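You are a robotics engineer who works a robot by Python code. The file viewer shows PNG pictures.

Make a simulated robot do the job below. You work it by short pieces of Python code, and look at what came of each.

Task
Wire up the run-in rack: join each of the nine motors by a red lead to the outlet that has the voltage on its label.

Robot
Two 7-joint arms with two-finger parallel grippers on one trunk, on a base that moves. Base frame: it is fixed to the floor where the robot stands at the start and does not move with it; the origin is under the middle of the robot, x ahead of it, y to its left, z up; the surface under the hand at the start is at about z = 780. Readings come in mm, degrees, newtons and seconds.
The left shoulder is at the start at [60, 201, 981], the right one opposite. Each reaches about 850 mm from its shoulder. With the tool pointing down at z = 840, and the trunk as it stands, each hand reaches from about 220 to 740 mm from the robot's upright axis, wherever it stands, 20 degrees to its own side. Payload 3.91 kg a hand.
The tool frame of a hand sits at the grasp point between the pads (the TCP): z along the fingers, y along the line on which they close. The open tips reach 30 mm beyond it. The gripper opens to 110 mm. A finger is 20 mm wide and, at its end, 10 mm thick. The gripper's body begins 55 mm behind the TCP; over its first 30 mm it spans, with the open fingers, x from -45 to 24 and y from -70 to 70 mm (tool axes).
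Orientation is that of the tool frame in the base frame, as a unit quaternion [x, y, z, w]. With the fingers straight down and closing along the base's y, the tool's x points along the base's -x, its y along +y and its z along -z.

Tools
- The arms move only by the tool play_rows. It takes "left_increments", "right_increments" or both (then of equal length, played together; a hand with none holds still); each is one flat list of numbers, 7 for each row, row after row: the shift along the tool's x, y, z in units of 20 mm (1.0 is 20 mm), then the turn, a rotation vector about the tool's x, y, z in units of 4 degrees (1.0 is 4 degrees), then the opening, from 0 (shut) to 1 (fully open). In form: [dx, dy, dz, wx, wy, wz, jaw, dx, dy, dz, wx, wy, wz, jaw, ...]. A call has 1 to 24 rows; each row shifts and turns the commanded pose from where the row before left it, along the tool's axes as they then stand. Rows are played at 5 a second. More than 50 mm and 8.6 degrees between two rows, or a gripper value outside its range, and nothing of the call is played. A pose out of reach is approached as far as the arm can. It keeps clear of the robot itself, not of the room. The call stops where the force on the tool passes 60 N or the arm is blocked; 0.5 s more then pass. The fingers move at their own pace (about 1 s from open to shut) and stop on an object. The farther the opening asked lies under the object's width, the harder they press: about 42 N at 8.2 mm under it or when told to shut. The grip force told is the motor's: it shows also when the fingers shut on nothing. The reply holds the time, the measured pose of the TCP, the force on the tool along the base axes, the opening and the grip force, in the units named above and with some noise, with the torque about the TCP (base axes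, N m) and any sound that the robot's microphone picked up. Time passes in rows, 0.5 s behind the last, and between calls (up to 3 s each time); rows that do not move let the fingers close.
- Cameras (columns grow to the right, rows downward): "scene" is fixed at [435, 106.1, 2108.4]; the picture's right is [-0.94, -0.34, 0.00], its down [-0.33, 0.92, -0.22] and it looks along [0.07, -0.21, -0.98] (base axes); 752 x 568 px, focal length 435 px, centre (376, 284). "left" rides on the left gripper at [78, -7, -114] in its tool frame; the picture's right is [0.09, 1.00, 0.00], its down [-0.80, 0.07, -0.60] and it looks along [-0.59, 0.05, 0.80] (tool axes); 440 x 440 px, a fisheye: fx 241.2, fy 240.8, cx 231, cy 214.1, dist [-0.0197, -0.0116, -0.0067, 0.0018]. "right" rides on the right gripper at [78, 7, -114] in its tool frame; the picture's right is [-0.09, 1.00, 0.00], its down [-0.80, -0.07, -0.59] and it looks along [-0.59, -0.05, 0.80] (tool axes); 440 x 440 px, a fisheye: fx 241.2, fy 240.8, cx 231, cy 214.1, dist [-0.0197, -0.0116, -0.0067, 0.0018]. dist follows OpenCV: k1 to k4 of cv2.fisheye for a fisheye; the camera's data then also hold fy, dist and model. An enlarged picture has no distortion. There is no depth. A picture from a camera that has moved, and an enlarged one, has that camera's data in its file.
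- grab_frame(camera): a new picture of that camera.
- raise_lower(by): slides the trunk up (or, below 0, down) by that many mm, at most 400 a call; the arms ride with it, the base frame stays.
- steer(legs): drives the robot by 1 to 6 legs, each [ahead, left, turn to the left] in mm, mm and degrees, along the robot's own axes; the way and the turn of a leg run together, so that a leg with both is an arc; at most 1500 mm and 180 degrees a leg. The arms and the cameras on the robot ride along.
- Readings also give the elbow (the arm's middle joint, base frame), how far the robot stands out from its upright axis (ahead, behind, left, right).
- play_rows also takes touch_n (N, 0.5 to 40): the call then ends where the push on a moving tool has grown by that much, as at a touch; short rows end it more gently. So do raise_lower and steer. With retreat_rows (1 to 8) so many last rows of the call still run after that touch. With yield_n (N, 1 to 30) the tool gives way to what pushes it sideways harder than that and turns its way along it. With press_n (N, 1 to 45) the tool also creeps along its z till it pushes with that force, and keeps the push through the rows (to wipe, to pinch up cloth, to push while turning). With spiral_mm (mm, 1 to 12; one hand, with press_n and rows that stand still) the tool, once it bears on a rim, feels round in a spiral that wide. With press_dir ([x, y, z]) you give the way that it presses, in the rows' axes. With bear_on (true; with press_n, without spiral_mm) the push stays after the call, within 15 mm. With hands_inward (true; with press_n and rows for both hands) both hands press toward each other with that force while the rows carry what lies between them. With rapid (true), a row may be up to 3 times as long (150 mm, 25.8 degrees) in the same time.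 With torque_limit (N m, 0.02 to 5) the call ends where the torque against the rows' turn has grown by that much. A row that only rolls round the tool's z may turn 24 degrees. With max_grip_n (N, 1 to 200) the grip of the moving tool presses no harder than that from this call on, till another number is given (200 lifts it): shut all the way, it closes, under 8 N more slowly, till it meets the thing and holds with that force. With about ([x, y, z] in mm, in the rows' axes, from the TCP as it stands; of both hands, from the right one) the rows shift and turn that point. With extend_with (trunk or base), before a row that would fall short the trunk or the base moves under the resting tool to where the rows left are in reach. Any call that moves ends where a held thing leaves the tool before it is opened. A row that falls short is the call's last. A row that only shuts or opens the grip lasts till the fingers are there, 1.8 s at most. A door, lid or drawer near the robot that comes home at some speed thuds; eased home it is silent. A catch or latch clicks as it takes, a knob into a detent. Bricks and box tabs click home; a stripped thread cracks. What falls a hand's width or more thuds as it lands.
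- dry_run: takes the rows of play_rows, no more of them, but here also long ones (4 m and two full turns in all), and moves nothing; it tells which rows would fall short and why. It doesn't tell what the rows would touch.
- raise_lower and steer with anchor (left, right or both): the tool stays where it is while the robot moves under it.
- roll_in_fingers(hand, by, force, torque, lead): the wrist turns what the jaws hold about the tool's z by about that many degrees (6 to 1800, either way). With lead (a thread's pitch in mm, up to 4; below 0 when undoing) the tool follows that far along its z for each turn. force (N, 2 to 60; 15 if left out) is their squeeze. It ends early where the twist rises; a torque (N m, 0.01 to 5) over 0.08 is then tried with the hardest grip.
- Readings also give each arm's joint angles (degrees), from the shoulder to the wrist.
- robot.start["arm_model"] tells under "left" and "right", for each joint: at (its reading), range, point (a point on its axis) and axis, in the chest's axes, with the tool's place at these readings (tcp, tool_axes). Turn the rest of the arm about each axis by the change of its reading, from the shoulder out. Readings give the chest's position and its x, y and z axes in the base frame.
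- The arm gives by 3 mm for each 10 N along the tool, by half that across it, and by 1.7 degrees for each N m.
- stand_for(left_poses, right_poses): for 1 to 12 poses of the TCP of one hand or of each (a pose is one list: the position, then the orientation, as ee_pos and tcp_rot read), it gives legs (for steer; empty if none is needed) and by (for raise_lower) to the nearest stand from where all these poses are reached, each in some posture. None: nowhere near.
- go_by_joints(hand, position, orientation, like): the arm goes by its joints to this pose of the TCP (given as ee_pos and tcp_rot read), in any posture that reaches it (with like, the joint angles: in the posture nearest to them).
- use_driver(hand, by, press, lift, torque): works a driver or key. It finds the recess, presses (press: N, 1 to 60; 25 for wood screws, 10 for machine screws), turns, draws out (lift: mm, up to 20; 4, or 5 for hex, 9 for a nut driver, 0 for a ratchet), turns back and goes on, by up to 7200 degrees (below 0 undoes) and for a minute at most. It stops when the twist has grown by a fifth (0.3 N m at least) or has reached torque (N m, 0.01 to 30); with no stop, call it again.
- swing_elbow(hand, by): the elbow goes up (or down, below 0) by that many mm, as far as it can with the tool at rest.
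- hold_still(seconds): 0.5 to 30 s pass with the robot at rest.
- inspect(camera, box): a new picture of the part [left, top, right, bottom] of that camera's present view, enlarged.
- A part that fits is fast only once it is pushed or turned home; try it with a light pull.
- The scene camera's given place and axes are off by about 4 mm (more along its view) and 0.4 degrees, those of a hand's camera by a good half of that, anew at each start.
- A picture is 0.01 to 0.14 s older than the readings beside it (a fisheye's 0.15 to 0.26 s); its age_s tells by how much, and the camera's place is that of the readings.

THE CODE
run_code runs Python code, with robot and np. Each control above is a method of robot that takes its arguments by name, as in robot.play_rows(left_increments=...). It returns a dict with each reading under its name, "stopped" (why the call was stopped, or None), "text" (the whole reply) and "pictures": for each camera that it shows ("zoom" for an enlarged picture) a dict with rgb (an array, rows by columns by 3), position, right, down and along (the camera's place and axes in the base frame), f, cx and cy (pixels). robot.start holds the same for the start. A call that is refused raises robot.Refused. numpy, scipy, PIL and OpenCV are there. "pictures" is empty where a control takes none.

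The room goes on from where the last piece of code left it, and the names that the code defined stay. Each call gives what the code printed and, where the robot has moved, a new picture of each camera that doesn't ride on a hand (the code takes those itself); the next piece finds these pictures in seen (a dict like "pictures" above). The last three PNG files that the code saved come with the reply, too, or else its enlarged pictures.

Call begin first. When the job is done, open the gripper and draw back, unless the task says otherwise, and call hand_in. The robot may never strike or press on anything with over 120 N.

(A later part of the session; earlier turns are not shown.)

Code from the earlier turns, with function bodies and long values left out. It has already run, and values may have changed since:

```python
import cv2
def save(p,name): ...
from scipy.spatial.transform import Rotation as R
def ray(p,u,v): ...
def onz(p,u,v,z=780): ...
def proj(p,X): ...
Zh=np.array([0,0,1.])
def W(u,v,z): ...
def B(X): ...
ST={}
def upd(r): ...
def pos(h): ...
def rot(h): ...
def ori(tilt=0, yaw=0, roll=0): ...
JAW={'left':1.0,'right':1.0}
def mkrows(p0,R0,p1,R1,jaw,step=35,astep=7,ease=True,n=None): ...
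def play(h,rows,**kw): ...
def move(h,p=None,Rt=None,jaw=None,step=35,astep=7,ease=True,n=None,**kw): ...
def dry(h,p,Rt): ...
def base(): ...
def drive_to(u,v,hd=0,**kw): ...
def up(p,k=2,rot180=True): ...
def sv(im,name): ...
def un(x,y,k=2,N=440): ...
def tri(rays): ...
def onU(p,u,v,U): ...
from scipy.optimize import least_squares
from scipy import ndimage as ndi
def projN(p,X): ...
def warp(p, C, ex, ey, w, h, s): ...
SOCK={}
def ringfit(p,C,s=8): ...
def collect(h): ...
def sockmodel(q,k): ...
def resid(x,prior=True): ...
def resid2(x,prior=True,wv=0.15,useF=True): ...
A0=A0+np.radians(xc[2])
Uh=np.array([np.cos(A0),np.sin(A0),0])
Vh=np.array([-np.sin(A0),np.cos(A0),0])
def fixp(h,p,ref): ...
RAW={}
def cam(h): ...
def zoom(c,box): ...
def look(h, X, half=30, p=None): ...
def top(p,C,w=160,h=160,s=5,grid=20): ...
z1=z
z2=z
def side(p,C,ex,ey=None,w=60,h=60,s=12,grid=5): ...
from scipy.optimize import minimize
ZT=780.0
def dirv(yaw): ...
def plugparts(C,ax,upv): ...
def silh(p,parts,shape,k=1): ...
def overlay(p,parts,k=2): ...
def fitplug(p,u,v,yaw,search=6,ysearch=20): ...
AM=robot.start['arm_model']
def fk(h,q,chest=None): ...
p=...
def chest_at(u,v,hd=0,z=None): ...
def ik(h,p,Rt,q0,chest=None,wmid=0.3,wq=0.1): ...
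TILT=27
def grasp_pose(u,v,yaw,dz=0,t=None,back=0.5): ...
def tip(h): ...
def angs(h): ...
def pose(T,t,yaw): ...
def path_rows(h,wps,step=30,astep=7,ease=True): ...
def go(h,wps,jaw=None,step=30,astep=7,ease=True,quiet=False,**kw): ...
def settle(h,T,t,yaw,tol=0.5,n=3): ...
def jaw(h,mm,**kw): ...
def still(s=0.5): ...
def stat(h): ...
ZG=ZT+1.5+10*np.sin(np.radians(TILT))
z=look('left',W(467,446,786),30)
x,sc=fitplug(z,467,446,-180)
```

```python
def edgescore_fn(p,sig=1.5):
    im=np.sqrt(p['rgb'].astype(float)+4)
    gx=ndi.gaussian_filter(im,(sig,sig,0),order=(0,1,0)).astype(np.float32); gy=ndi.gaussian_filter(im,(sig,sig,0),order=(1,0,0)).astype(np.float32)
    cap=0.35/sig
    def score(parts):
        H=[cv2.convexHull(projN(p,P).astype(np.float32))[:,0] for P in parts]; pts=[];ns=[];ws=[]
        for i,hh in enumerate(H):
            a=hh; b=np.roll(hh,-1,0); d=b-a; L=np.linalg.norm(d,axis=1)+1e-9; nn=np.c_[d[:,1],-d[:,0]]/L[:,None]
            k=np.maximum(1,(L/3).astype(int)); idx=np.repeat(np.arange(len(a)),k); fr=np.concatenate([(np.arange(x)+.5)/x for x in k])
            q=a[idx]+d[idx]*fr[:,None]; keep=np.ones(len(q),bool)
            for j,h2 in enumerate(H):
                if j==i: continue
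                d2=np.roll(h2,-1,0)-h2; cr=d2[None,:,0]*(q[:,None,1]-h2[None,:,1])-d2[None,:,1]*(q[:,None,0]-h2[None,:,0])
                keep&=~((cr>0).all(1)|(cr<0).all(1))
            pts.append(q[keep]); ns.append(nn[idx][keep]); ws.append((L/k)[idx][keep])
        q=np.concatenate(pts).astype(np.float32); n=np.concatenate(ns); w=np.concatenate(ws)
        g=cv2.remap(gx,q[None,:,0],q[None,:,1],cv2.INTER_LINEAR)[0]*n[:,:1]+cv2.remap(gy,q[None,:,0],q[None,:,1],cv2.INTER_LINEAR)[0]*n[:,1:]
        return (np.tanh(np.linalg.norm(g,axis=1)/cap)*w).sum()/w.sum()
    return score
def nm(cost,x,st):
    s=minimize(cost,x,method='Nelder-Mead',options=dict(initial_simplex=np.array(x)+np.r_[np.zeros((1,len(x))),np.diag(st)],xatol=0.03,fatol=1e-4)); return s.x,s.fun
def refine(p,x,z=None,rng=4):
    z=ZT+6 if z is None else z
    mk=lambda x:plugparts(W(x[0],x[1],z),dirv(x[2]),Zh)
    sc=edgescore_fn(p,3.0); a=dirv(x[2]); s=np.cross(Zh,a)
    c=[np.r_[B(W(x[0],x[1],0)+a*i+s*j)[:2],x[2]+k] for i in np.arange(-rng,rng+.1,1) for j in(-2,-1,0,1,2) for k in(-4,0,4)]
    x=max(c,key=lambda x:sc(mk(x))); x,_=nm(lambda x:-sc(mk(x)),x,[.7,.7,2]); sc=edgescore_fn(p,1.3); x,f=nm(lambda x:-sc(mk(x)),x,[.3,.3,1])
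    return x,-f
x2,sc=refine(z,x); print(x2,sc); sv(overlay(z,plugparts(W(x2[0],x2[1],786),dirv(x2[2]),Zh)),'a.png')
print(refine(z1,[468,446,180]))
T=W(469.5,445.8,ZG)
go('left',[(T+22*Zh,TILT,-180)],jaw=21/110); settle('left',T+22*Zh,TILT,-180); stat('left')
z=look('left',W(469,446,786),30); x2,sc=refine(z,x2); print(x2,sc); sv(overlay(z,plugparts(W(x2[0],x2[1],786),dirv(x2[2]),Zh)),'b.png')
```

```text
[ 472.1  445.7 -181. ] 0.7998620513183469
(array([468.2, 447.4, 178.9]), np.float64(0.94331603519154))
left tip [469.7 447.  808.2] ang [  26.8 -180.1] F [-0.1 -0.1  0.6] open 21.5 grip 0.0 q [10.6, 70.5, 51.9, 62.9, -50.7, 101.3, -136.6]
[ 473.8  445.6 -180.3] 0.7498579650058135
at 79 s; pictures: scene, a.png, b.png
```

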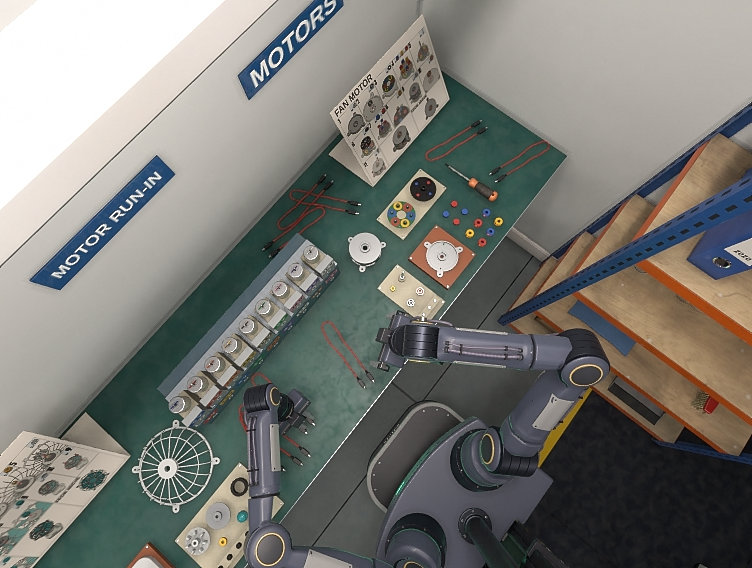

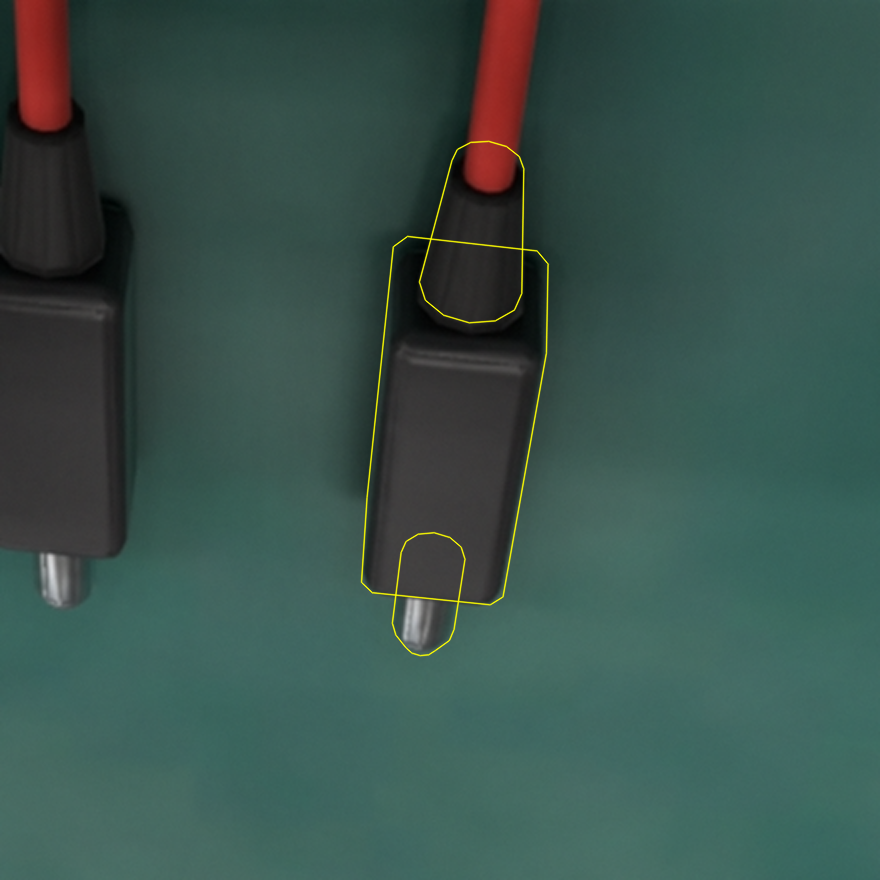

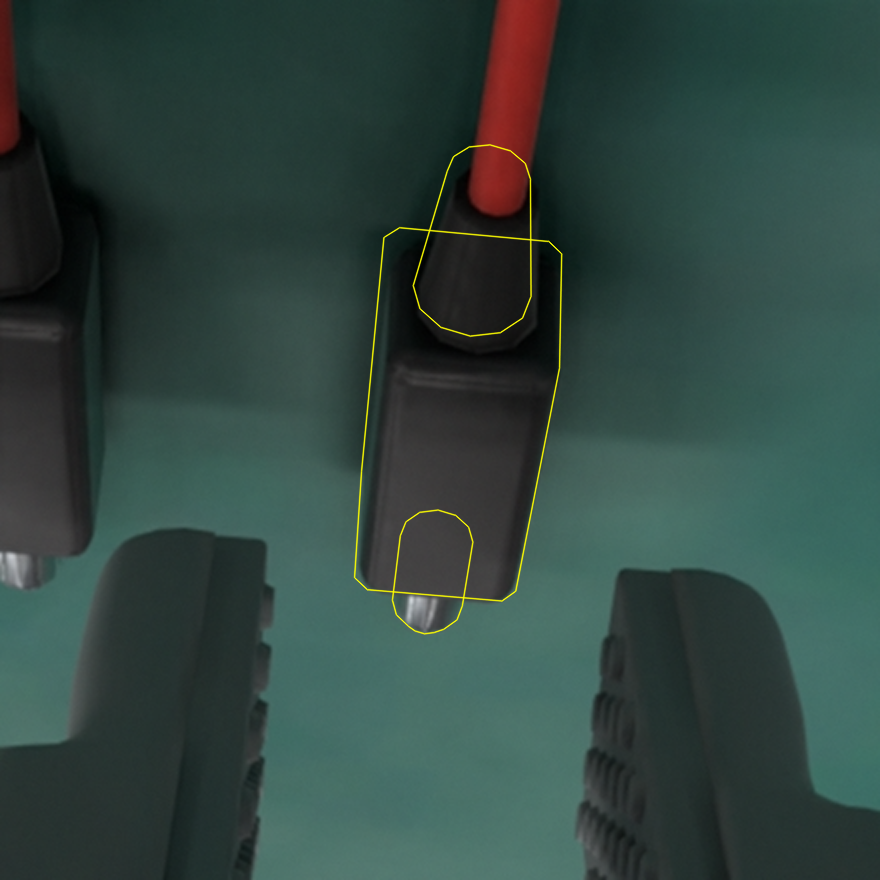

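```python
T=W(470,445.8,ZG)
go('left',[(T+6*Zh,TILT,-180)],step=8); stat('left')
r=go('left',[(T-6*Zh,TILT,-180)],step=1,ease=False,touch_n=2,quiet=True); stat('left')
zg=look('left',W(469,446,786),30); x2,sc=refine(zg,x2); print(x2,sc); sv(overlay(zg,plugparts(W(x2[0],x2[1],786),dirv(x2[2]),Zh)),'a.png')
move('right',W(470,230,900),ori(50,80),jaw=1)
p=cam('right'); zs=look('right',W(469,446,795),30,p); sv(side(zs,W(470,445.8-6,786),Uh),'b.png'); sv(up(p),'c.png')
```

```text
left tip [470.7 445.4 792.4] ang [  27.2 -179.5] F [-0.4 -0.8  0.4] open 21.5 grip 0.1 q [10.9, 72.1, 51.2, 62.3, -51.0, 100.1, -136.9]
STOPPED: stopped in row 10 (left hand): the force on the tool changed by as much as was asked; the commanded pose now lies on the row's line, as far along as the tool got
left tip [471.8 445.5 785.8] ang [  26.8 -180.2] F [-0.4  0.4 -0.4] open 21.5 grip 0.2 q [10.8, 72.7, 50.6, 62.6, -51.7, 99.2, -137.2]
[ 472.8  445.4 -180.3] 0.8138615400178215
at 86 s; pictures: scene, a.png, b.png, c.png
```

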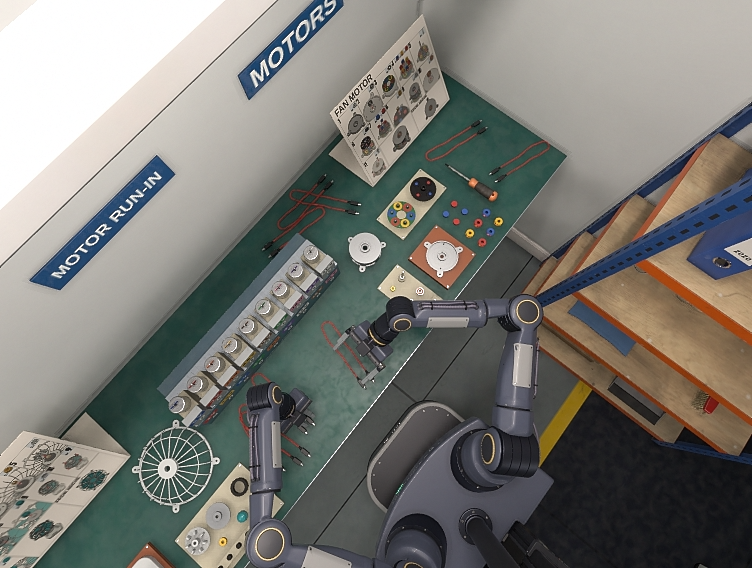

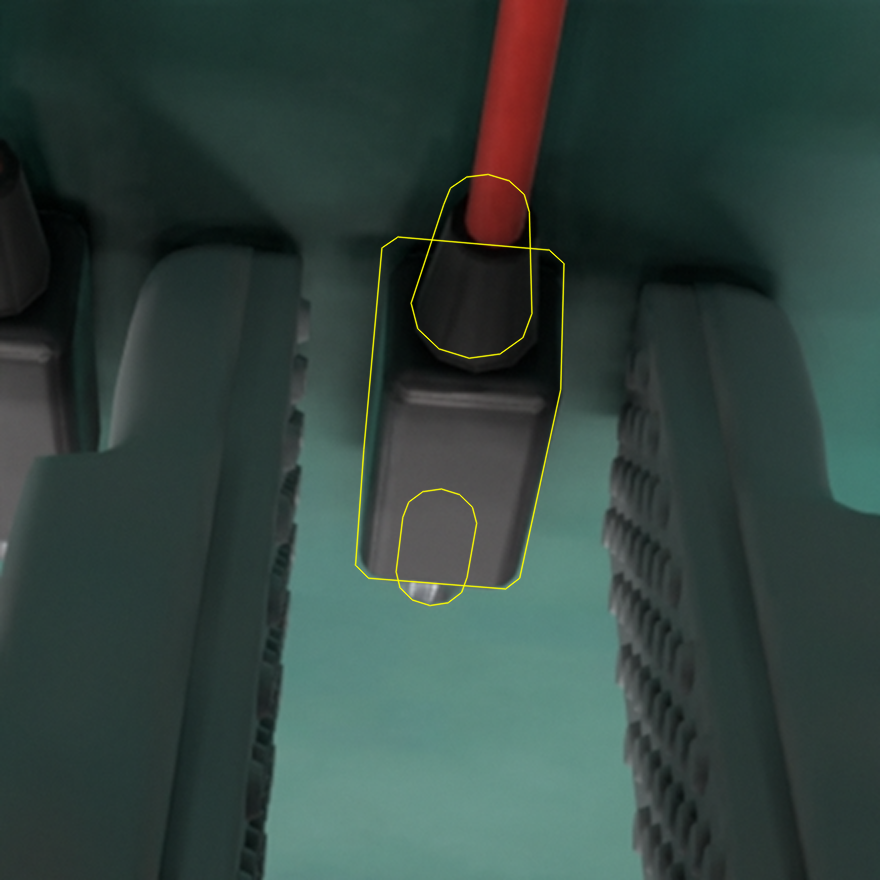

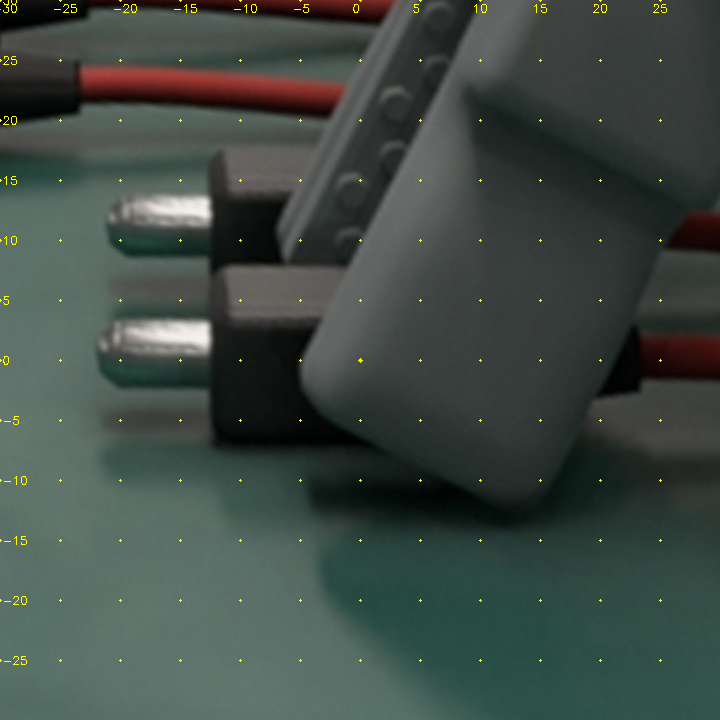

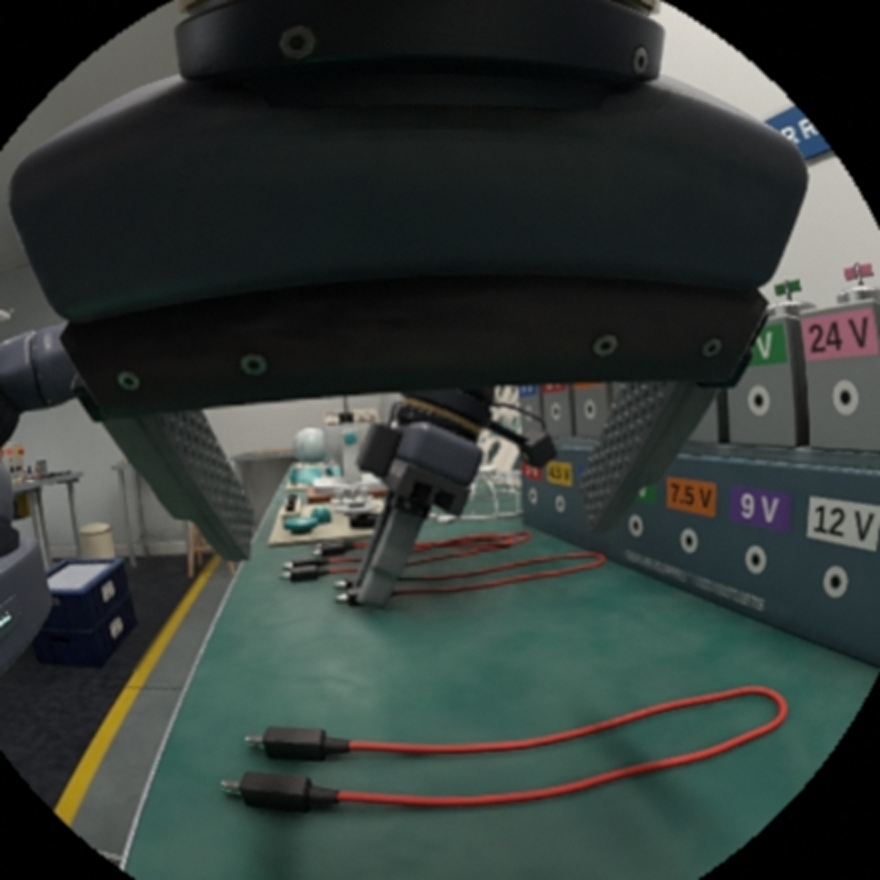

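```python
def plugparts(C,ax,upv):
    s=np.cross(upv,ax); parts=[]
    parts.append(np.array([C+ax*a+s*b+upv*c for a0 in(-1,1) for b0 in(-1,1) for c0 in(-1,1) for a,b,c in[(a0*13,b0*4.5,c0*4.5),(a0*12,b0*5.5,c0*4.5),(a0*12,b0*4.5,c0*5.5),(a0*12.6,b0*5.1,c0*5.1)]]))
    an=np.linspace(0,2*np.pi,12,endpoint=False)
    cyl=lambda L:np.array([C+ax*a+r*(s*np.cos(t)+upv*np.sin(t)) for a,r in L for t in an])
    parts.append(cyl([(-13,3.9),(-23,2.7)])); parts.append(cyl([(13,2.7),(21,2.7),(22.5,1.5)]))
    return parts
ZT=779.5
for zz in(z1,z,zg,zs,z2):
    x2,sc=refine(zz,[470,446,180],z=785); print(x2,sc)
x2,sc=refine(zg,[470,446,180],z=785); sv(overlay(zg,plugparts(W(x2[0],x2[1],785),dirv(x2[2]),Zh)),'a.png')
T=tip('left'); go('left',[(W(470.5,445.5,T[2]+0.3),TILT,-180)],step=5); stat('left')
r=jaw('left',0); still(); stat('left')
Tg=tip('left'); Pg,Rg=pos('left'),rot('left')
go('left',[(Tg+30*Zh,TILT,-180)],step=10); still(); stat('left')
zi=look('left',tip('left'),25); sv(up(zi),'b.png')
zs=look('right',tip('left'),30); sv(side(zs,tip('left')-5.5*Vh,Uh),'c.png')
```

```text
[468.9 447.  177.5] 0.9227256662705768
[471.9 445.2 178.8] 0.8930064987176157
[470.7 445.1 178.8] 0.8899250325178594
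[470.9 443.3 181.2] 0.7062852343821289
[470.6 445.4 179.2] 0.9623773862603098
left tip [470.  445.3 784.8] ang [  26.8 -180.2] F [ 0.6 -0.6 -0.7] open 21.5 grip 0.2 q [11.5, 72.9, 50.6, 63.3, -51.7, 98.3, -137.4]
left tip [469.8 445.1 784.5] ang [  26.9 -180. ] F [-0.3  1.2 -0.3] open 10.6 grip 42.5 q [11.5, 72.9, 50.6, 63.3, -51.7, 98.4, -137.4]
left tip [469.9 444.2 815.8] ang [  27.5 -180.1] F [-0.4 -0.1 -0.4] open 10.6 grip 42.0 q [10.0, 70.5, 51.2, 62.0, -49.8, 101.7, -137.1]
at 90 s; pictures: scene, a.png, b.png, c.png
```

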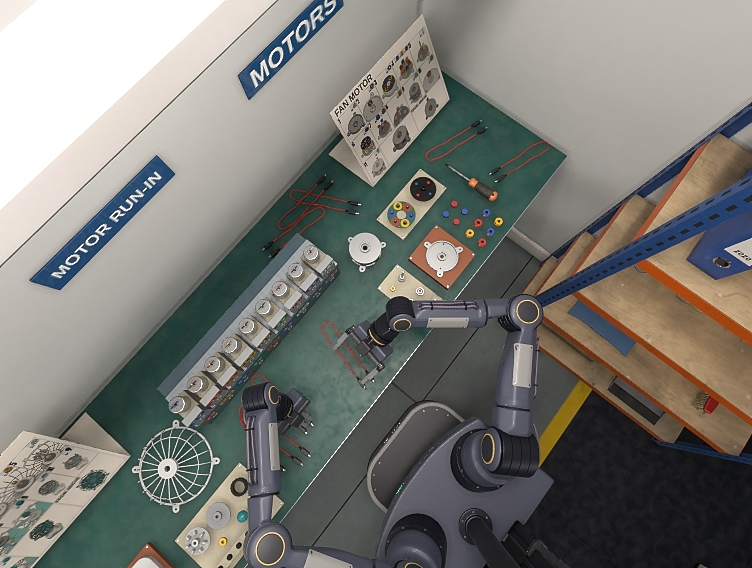

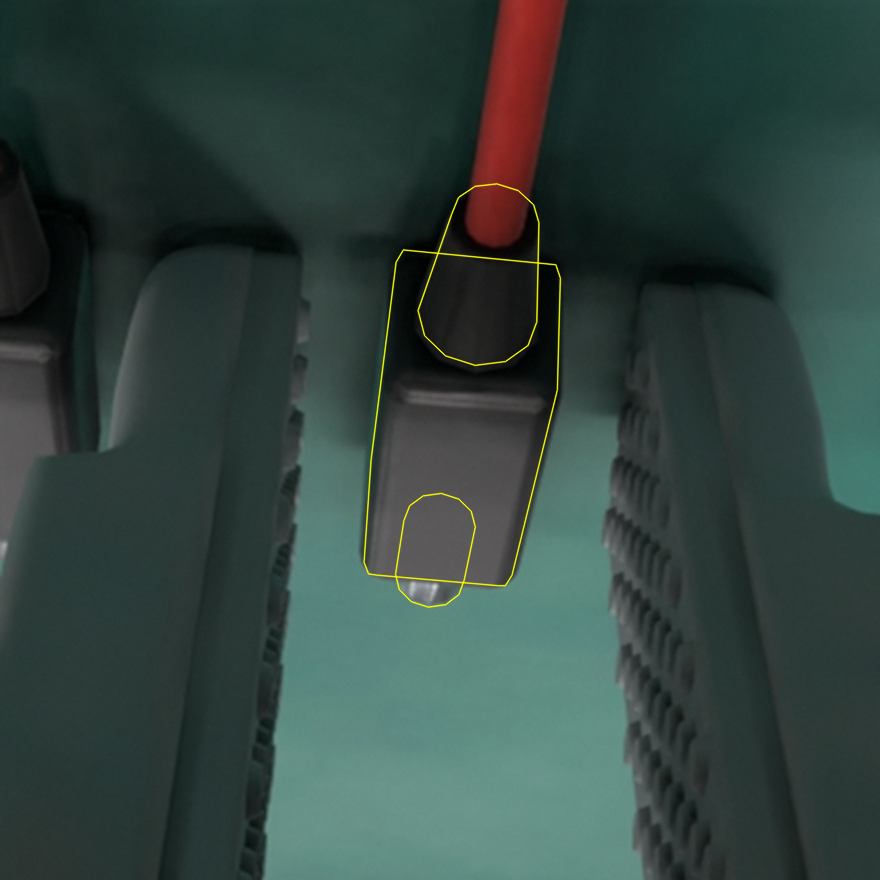

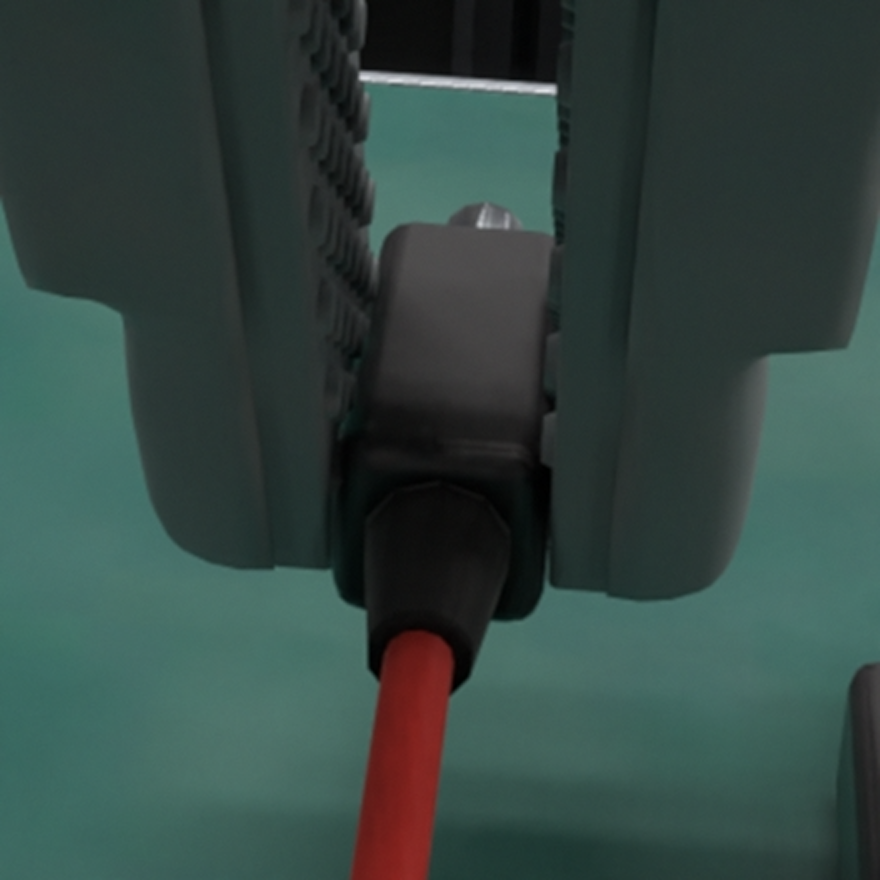

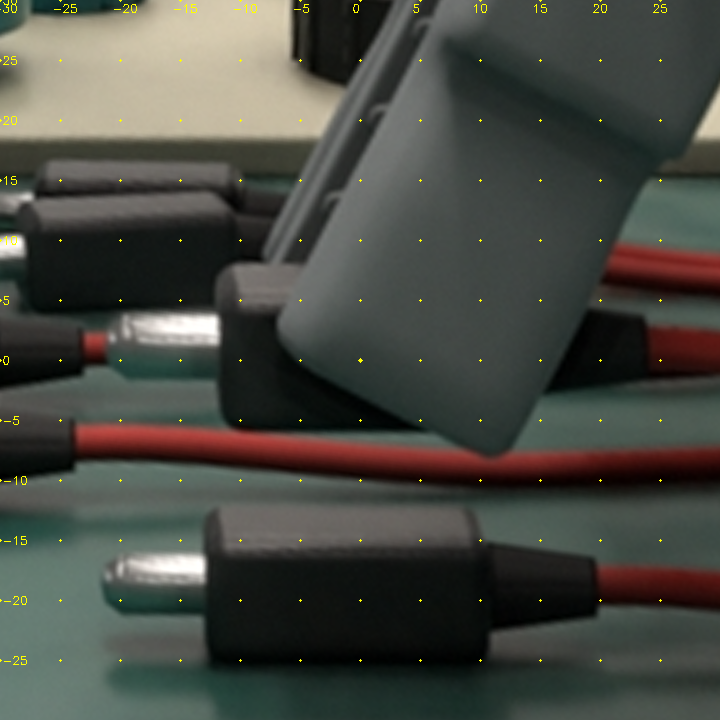

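```python
def inhand(h,z=None,show=None):
    # plug pose in the held state: along, side offsets (height taken as that of the tip), in the level frame of the grasp
    z=z or look(h,tip(h),25); M=rot(h).as_matrix(); t=np.radians(TILT)
    ax=M@np.array([-np.cos(t),0,np.sin(t)]); upv=M@np.array([-np.sin(t),0,-np.cos(t)]); s=np.cross(upv,ax); T=tip(h)
    mk=lambda x:plugparts(T+ax*x[0]+s*x[1]+upv*0.3,ax,upv)
    sc=edgescore_fn(z,2.5); x=max(([a,b] for a in np.arange(-8,8.1,.7) for b in(-1.2,-.6,0,.6,1.2)),key=lambda x:sc(mk(x)))
    sc=edgescore_fn(z,1.3); x,f=nm(lambda x:-sc(mk(x)),x,[.3,.3])
    if show: sv(overlay(z,mk(x))[::-1,::-1],show)
    return x,-f
print(inhand('left',zi,'a.png'))
r=go('left',[(W(480,440,900),TILT,-170),(W(540,410,910),TILT,-90),(W(590,440,890),TILT,0),(W(620,470.6,850),TILT,0)],step=20,astep=6); still(); stat('left')
def scenetop(C=None,w=760,h=440,s=1.3,name=None,box=None):
    z=zoom('scene',box or [170,250,440,490]); im=top(z,W(540,380,783) if C is None else C,w,h,s,40)
    if name: sv(im,name)
    return z
scenetop(name='b.png'); sv(up(cam('right')),'c.png')
```

```text
(array([ 0.6, -1.1]), np.float64(0.7465684641208502))
left tip [619.2 472.7 849.1] ang [27.4  0.1] F [ 0.6  0.6 -0.2] open 10.6 grip 41.7 q [-9.9, 46.5, 4.8, 82.0, -49.3, 37.3, 44.7]
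at 99 s; pictures: scene, a.png, b.png, c.png
```

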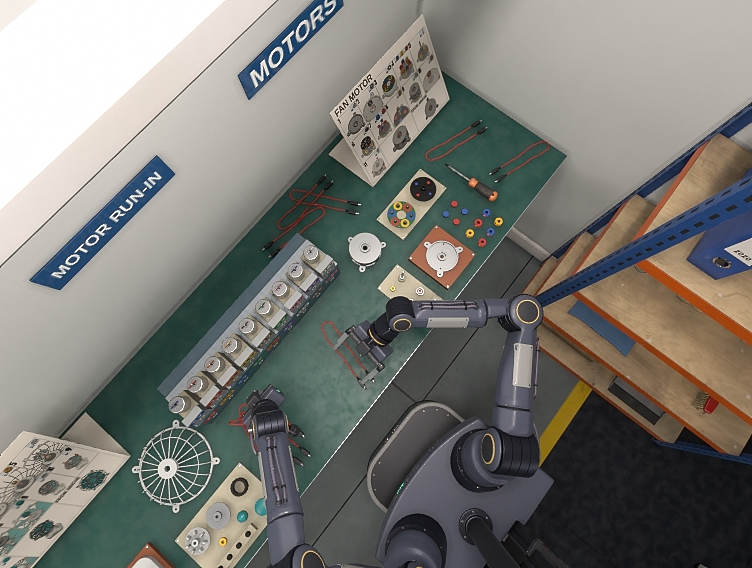

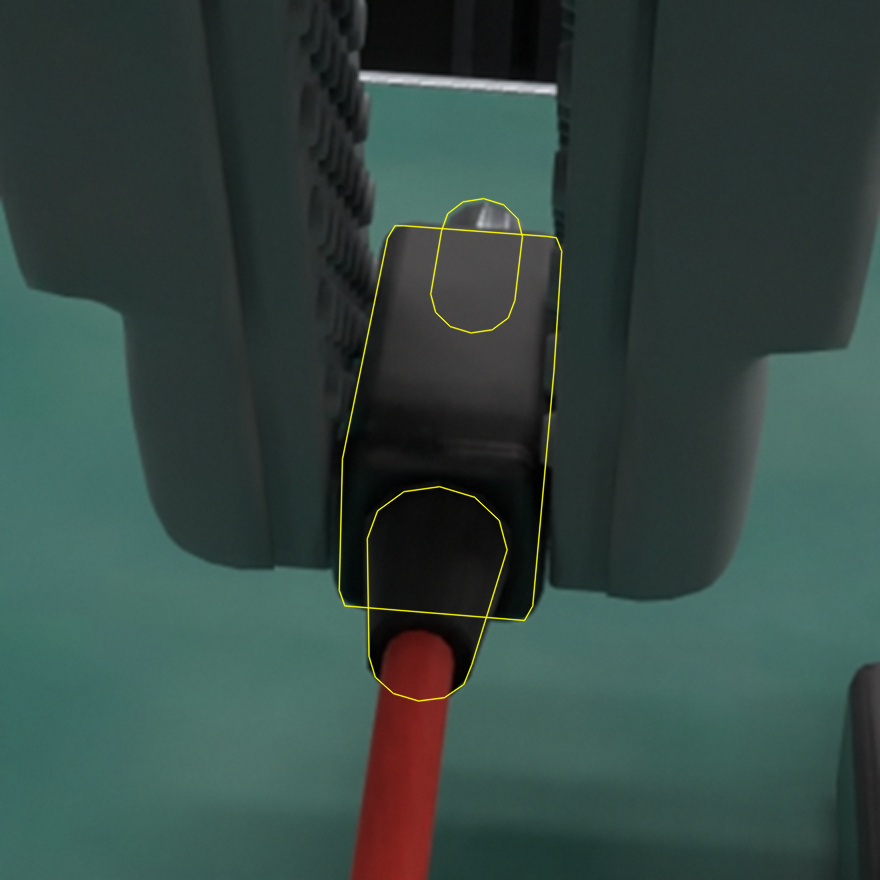

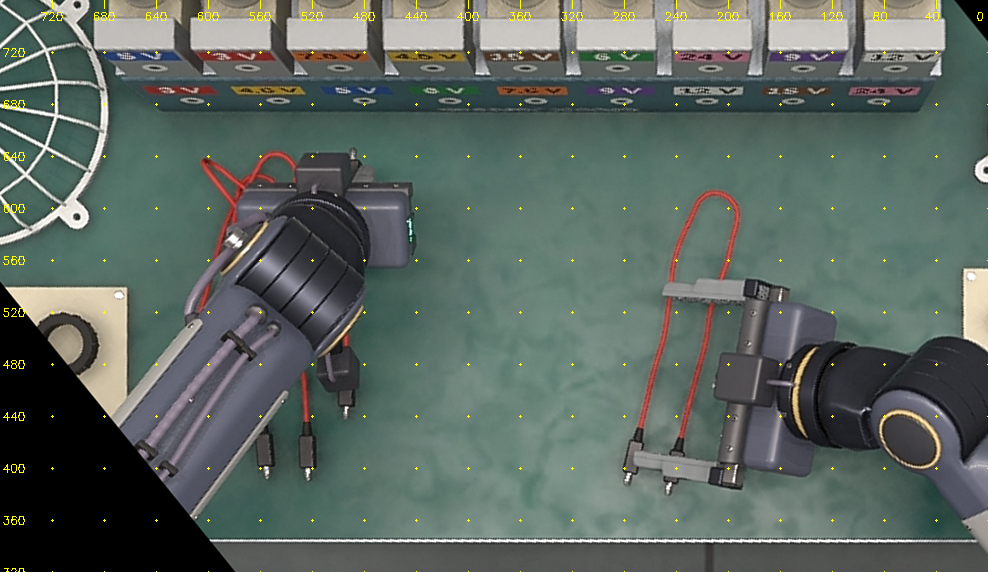

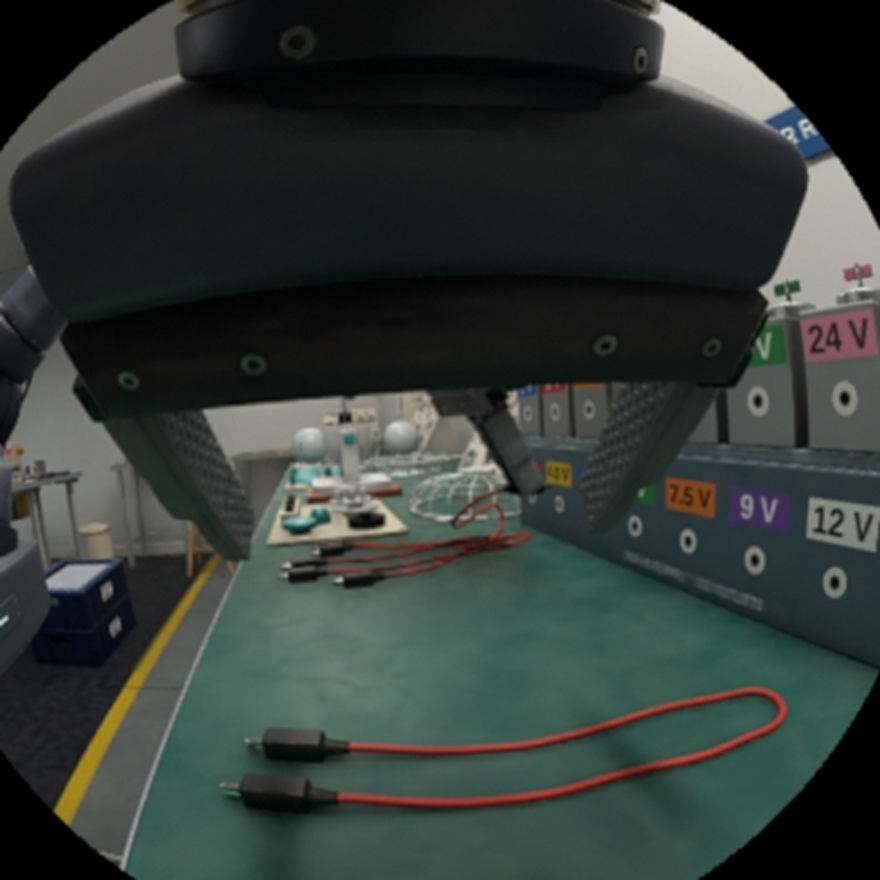

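```python
p=cam('left'); sv(up(p),'a.png')
sv(up(look('right',W(570,530,820),110)),'b.png')
print(inhand('left',None,'c.png'))
```

```text
(array([4.3, 1.3]), np.float64(0.7438615255234411))
at 99 s; pictures: a.png, b.png, c.png
```

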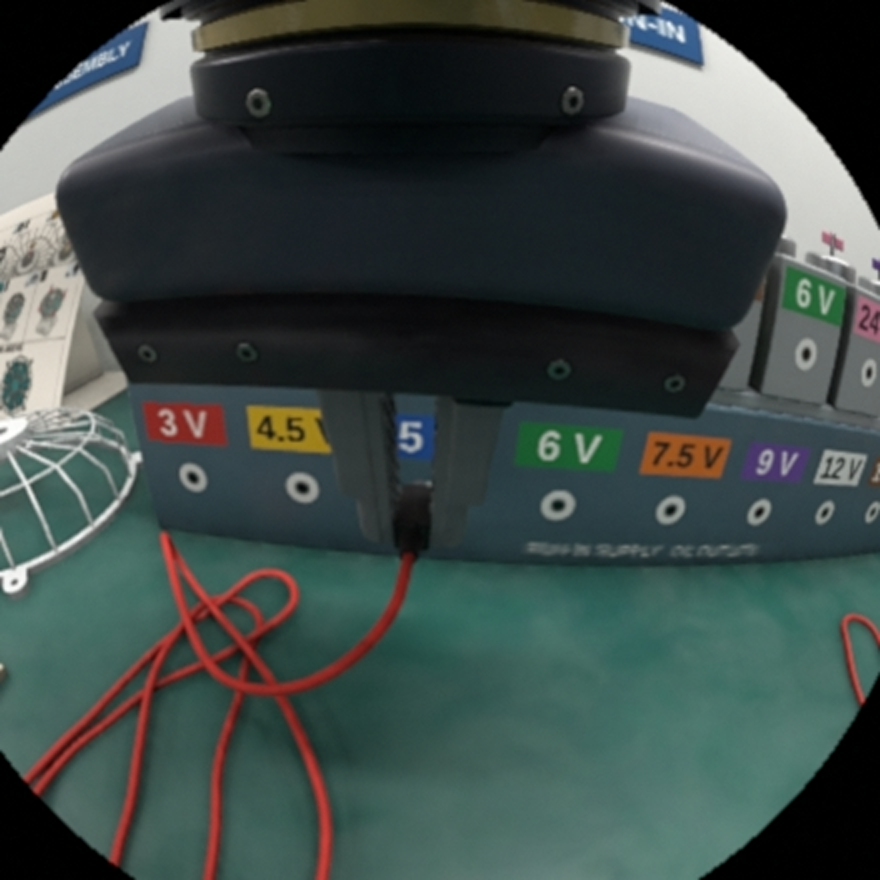

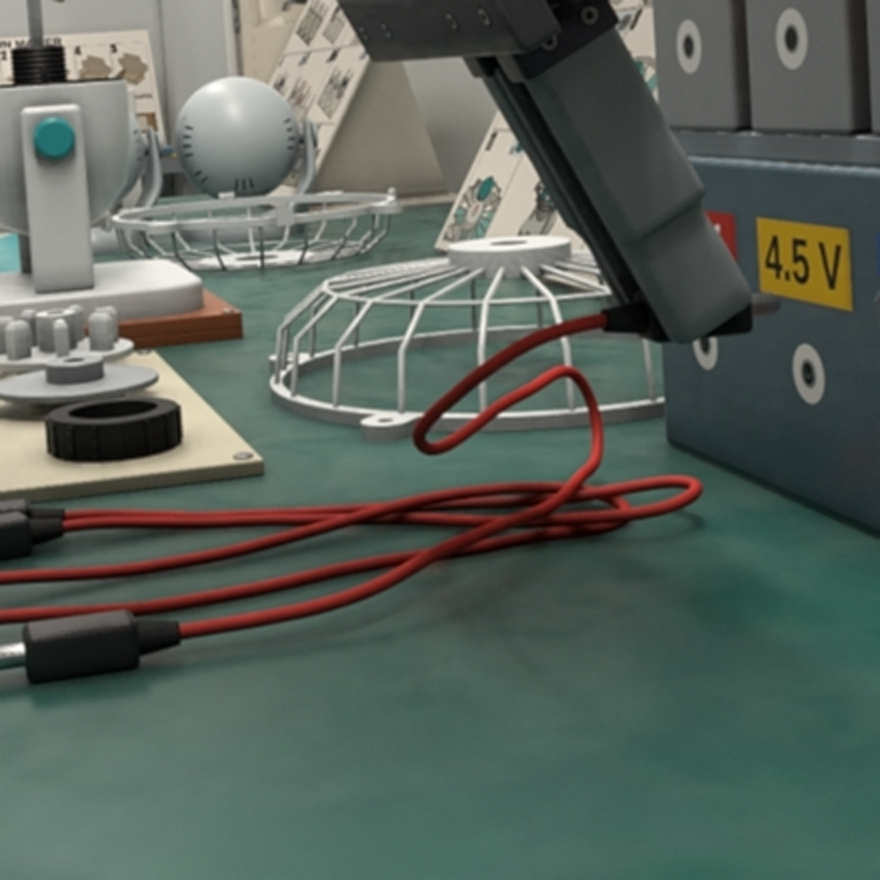

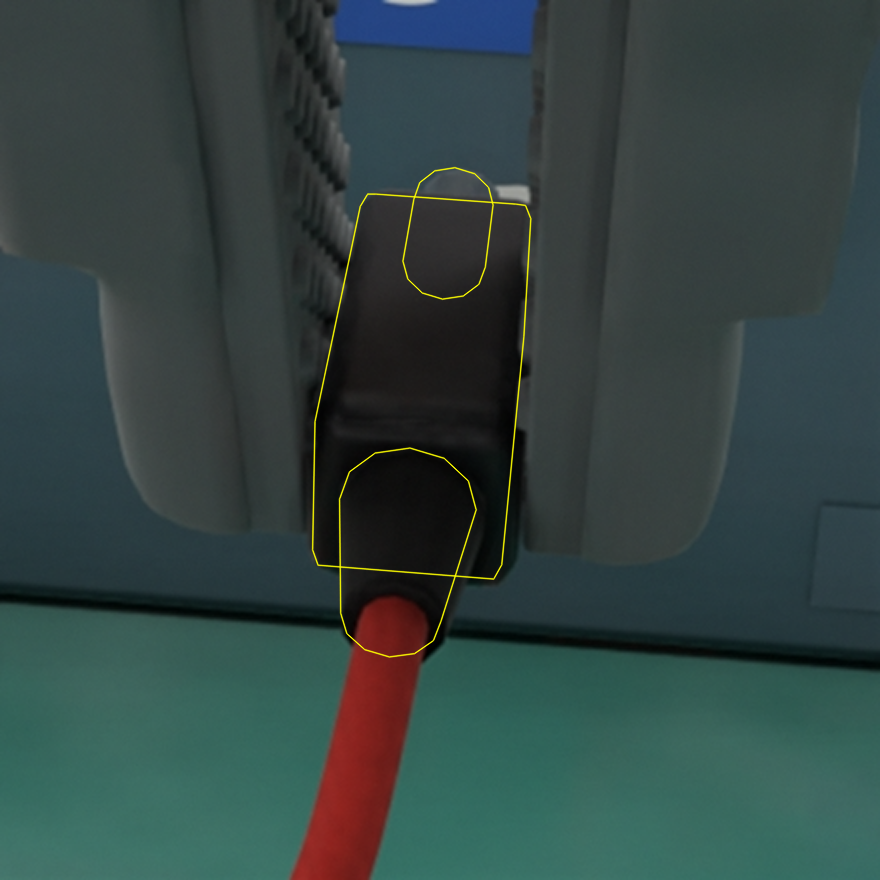

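```python
np.set_printoptions(precision=2)
for i in range(6):
    r=still(); out=[]
    for h in('left','right'):
        cam(h); p=RAW[h]; Rc=np.c_[p['right'],p['down'],p['along']]
        out+=[B(tip(h)),rot(h).inv().apply(p['position']-pos(h))]
    print(ST['time'],*out)
print(r['pictures'].keys())
```

```text
99.4 [619.14 472.71 849.07] [  75.92   -6.85 -115.57] [474.83 251.92 880.74] [  78.6     6.36 -114.27]
99.9 [619.14 472.71 849.07] [  75.92   -6.85 -115.57] [474.83 251.92 880.74] [  78.6     6.36 -114.27]
100.4 [619.14 472.71 849.07] [  75.92   -6.85 -115.57] [474.83 251.92 880.74] [  78.6     6.36 -114.27]
100.9 [619.14 472.71 849.07] [  75.92   -6.85 -115.57] [474.83 251.92 880.74] [  78.6     6.36 -114.27]
101.4 [619.14 472.71 849.07] [  75.92   -6.85 -115.57] [474.83 251.92 880.74] [  78.6     6.36 -114.27]
101.9 [619.14 472.71 849.07] [  75.92   -6.85 -115.57] [474.83 251.92 880.74] [  78.6     6.36 -114.27]
dict_keys([])
at 102 s; pictures: scene
```

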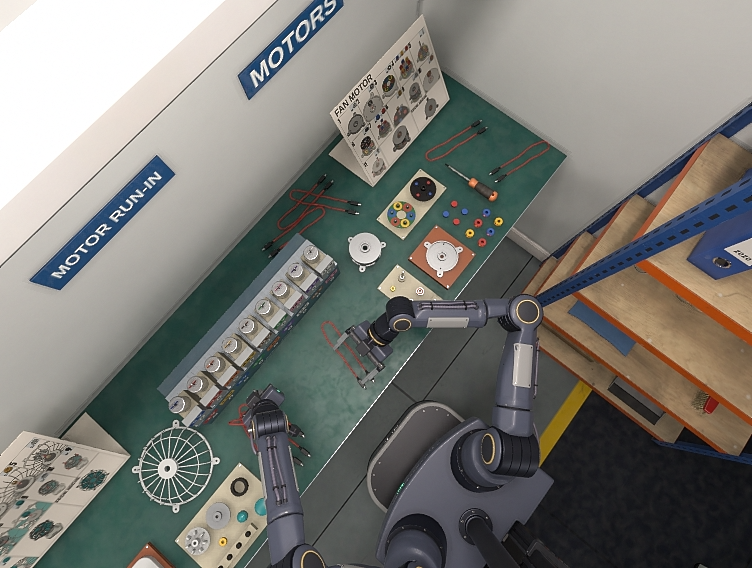

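```python
def mount(h):
    s=1 if h=='left' else -1; a=np.radians(5); b=np.radians(36.5)
    rt=np.array([s*np.sin(a),np.cos(a),0]); al=np.array([-np.sin(b)*np.cos(a),s*np.sin(b)*np.sin(a),np.cos(b)])
    return np.array([78,-s*6.85,-114.]),np.c_[rt,np.cross(al,rt),al]
def camtool(h):
    p=RAW[h]; mp,mR=mount(h); Rt=R.from_matrix(np.c_[p['right'],p['down'],p['along']]@mR.T)
    return np.array(p['position'])-Rt.apply(mp)+30*Rt.apply([0,0,1]),Rt   # tip, rot
def paxes(Rt,t=None):
    t=np.radians(TILT if t is None else t); ax=Rt.apply([-np.cos(t),0,np.sin(t)]); upv=Rt.apply([-np.sin(t),0,-np.cos(t)]); return ax,np.cross(upv,ax),upv
HUP={'left':0.3,'right':0.3}
def inhand(h,show=None):
    p=cam(h); T,Rt=camtool(h); z=look(h,T,25,p); ax,s,upv=paxes(Rt)
    mk=lambda x:plugparts(T+ax*x[0]+s*x[1]+upv*HUP[h],ax,upv)
    sc=edgescore_fn(z,2.5); x=max(([a,b] for a in np.arange(-8,8.1,.7) for b in(-1.2,-.6,0,.6,1.2)),key=lambda x:sc(mk(x)))
    sc=edgescore_fn(z,1.3); x,f=nm(lambda x:-sc(mk(x)),x,[.3,.3])
    im=overlay(z,mk(x))[::-1,::-1]
    if show: sv(im,show)
    inhand.im=im
    return x,-f
def locate(h,nmax=6,verbose=False):
    # true tip pose from the sockets seen by the hand camera
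    p=cam(h); T,Rt=camtool(h); obs=[]
    cand=[]
    for k,C in SOCK.items():
        uv=proj(p,C); d=C-p['position']
        if k in USED or not(30<uv[0]<410 and 20<uv[1]<230) or np.hypot(uv[0]-220,uv[1]-220)>200: continue
        if d@Uh/np.linalg.norm(d)<0.5 or (abs(uv[0]-231)<48 and uv[1]>150): continue
        cand.append((np.linalg.norm(d),k))
    for _,k in sorted(cand):
        z=look(h,SOCK[k],25,p); X,sc,rad,res,im=ringfit(z,SOCK[k])
        if sc>0.6 and res<0.1 and abs(rad-8.5)<0.35: d=X-z['position']; obs.append((k,d/np.linalg.norm(d)))
        if len(obs)>=nmax: break
    o=np.array(p['position'])
    def f(x):
        Q=R.from_rotvec(np.radians(x[3:])); out=[]
        for k,d in obs:
            e=SOCK[k]-(o+x[:3]); dd=Q.apply(d); out+=list((e-dd*(e@dd))/0.1)
        return np.r_[out,x[:3]/1.0,x[3:]/0.12]
    s=least_squares(f,np.zeros(6)); x=s.x; Q=R.from_rotvec(np.radians(x[3:]))
    if verbose: print('   locate',[k for k,_ in obs],B(x[:3]),x[3:],'res',np.abs(s.fun[:-6]).max()*0.1 if obs else None)
    return o+x[:3]+Q.apply(T-o),Q*Rt,len(obs)
USED=set()
def rel(h,d,dR=None,step=8,**kw):
    p0,R0=pos(h),rot(h); R1=R0 if dR is None else dR*R0
    p1=tip(h)+d-30*R1.apply([0,0,1])
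    return play(h,mkrows(p0,R0,p1,R1,JAW[h],step=step,ease=False),**kw)
def pinerr(h,k,xh,verbose=True):
    T,Rt,n=locate(h,verbose=verbose); ax,s,upv=paxes(Rt); pin=T+ax*(xh[0]+22.5)+s*xh[1]+upv*HUP[h]
    return B(pin-SOCK[k]),ori(TILT,0)*Rt.inv(),n
xh,sc=inhand('left','a.png'); print(xh,sc)
go('left',[(SOCK['o2']-Uh*(22.5+xh[0]+7),TILT,0)],step=12); still()
for i in range(3):
    e,dR,n=pinerr('left','o2',xh); print(e,np.degrees(dR.as_rotvec()))
    if np.hypot(e[1],e[2])<0.3: break
    rel('left',-W(e[0]+6,e[1],e[2]),dR if dR.magnitude()>0.006 else None); still()
stat('left')
move('right',W(590,260,900),ori(50,70))
zs=look('right',SOCK['o2']-10*Uh,30); sv(side(zs,SOCK['o2'],Uh),'b.png'); sv(up(look('left',SOCK['o2'],40)),'c.png')
```

```text
[-0.67  0.5 ] 0.8197126402686062
   locate ['o3', 'o1', 'o4', 'o0', 'o5'] [ 0.52 -0.59 -0.6 ] [-0.    0.01  0.  ] res 0.016405493546784555
[-5.17 -0.05  1.16] [ 0.13  0.17 -0.15]
   locate ['o3', 'o1', 'o4', 'o0', 'o5'] [ 1.39 -1.86 -0.39] [-0.02 -0.01 -0.09] res 0.03457413850541968
[-5.75 -0.58  0.33] [ 0.09  0.08 -0.16]
   locate ['o3', 'o1', 'o4', 'o0', 'o5'] [ 0.66 -1.02  0.09] [-0.13  0.03 -0.02] res 0.03245342432872178
[-6.05  0.36  0.49] [ 0.08  0.05 -0.17]
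left tip [656.42 470.   817.93] ang [27.24  0.1 ] F [-0.81 -1.02 -0.9 ] open 10.6 grip 41.9 q [-7.9, 54.3, 5.3, 72.9, -48.3, 37.3, 41.3]
at 109 s; pictures: scene, a.png, b.png, c.png
```

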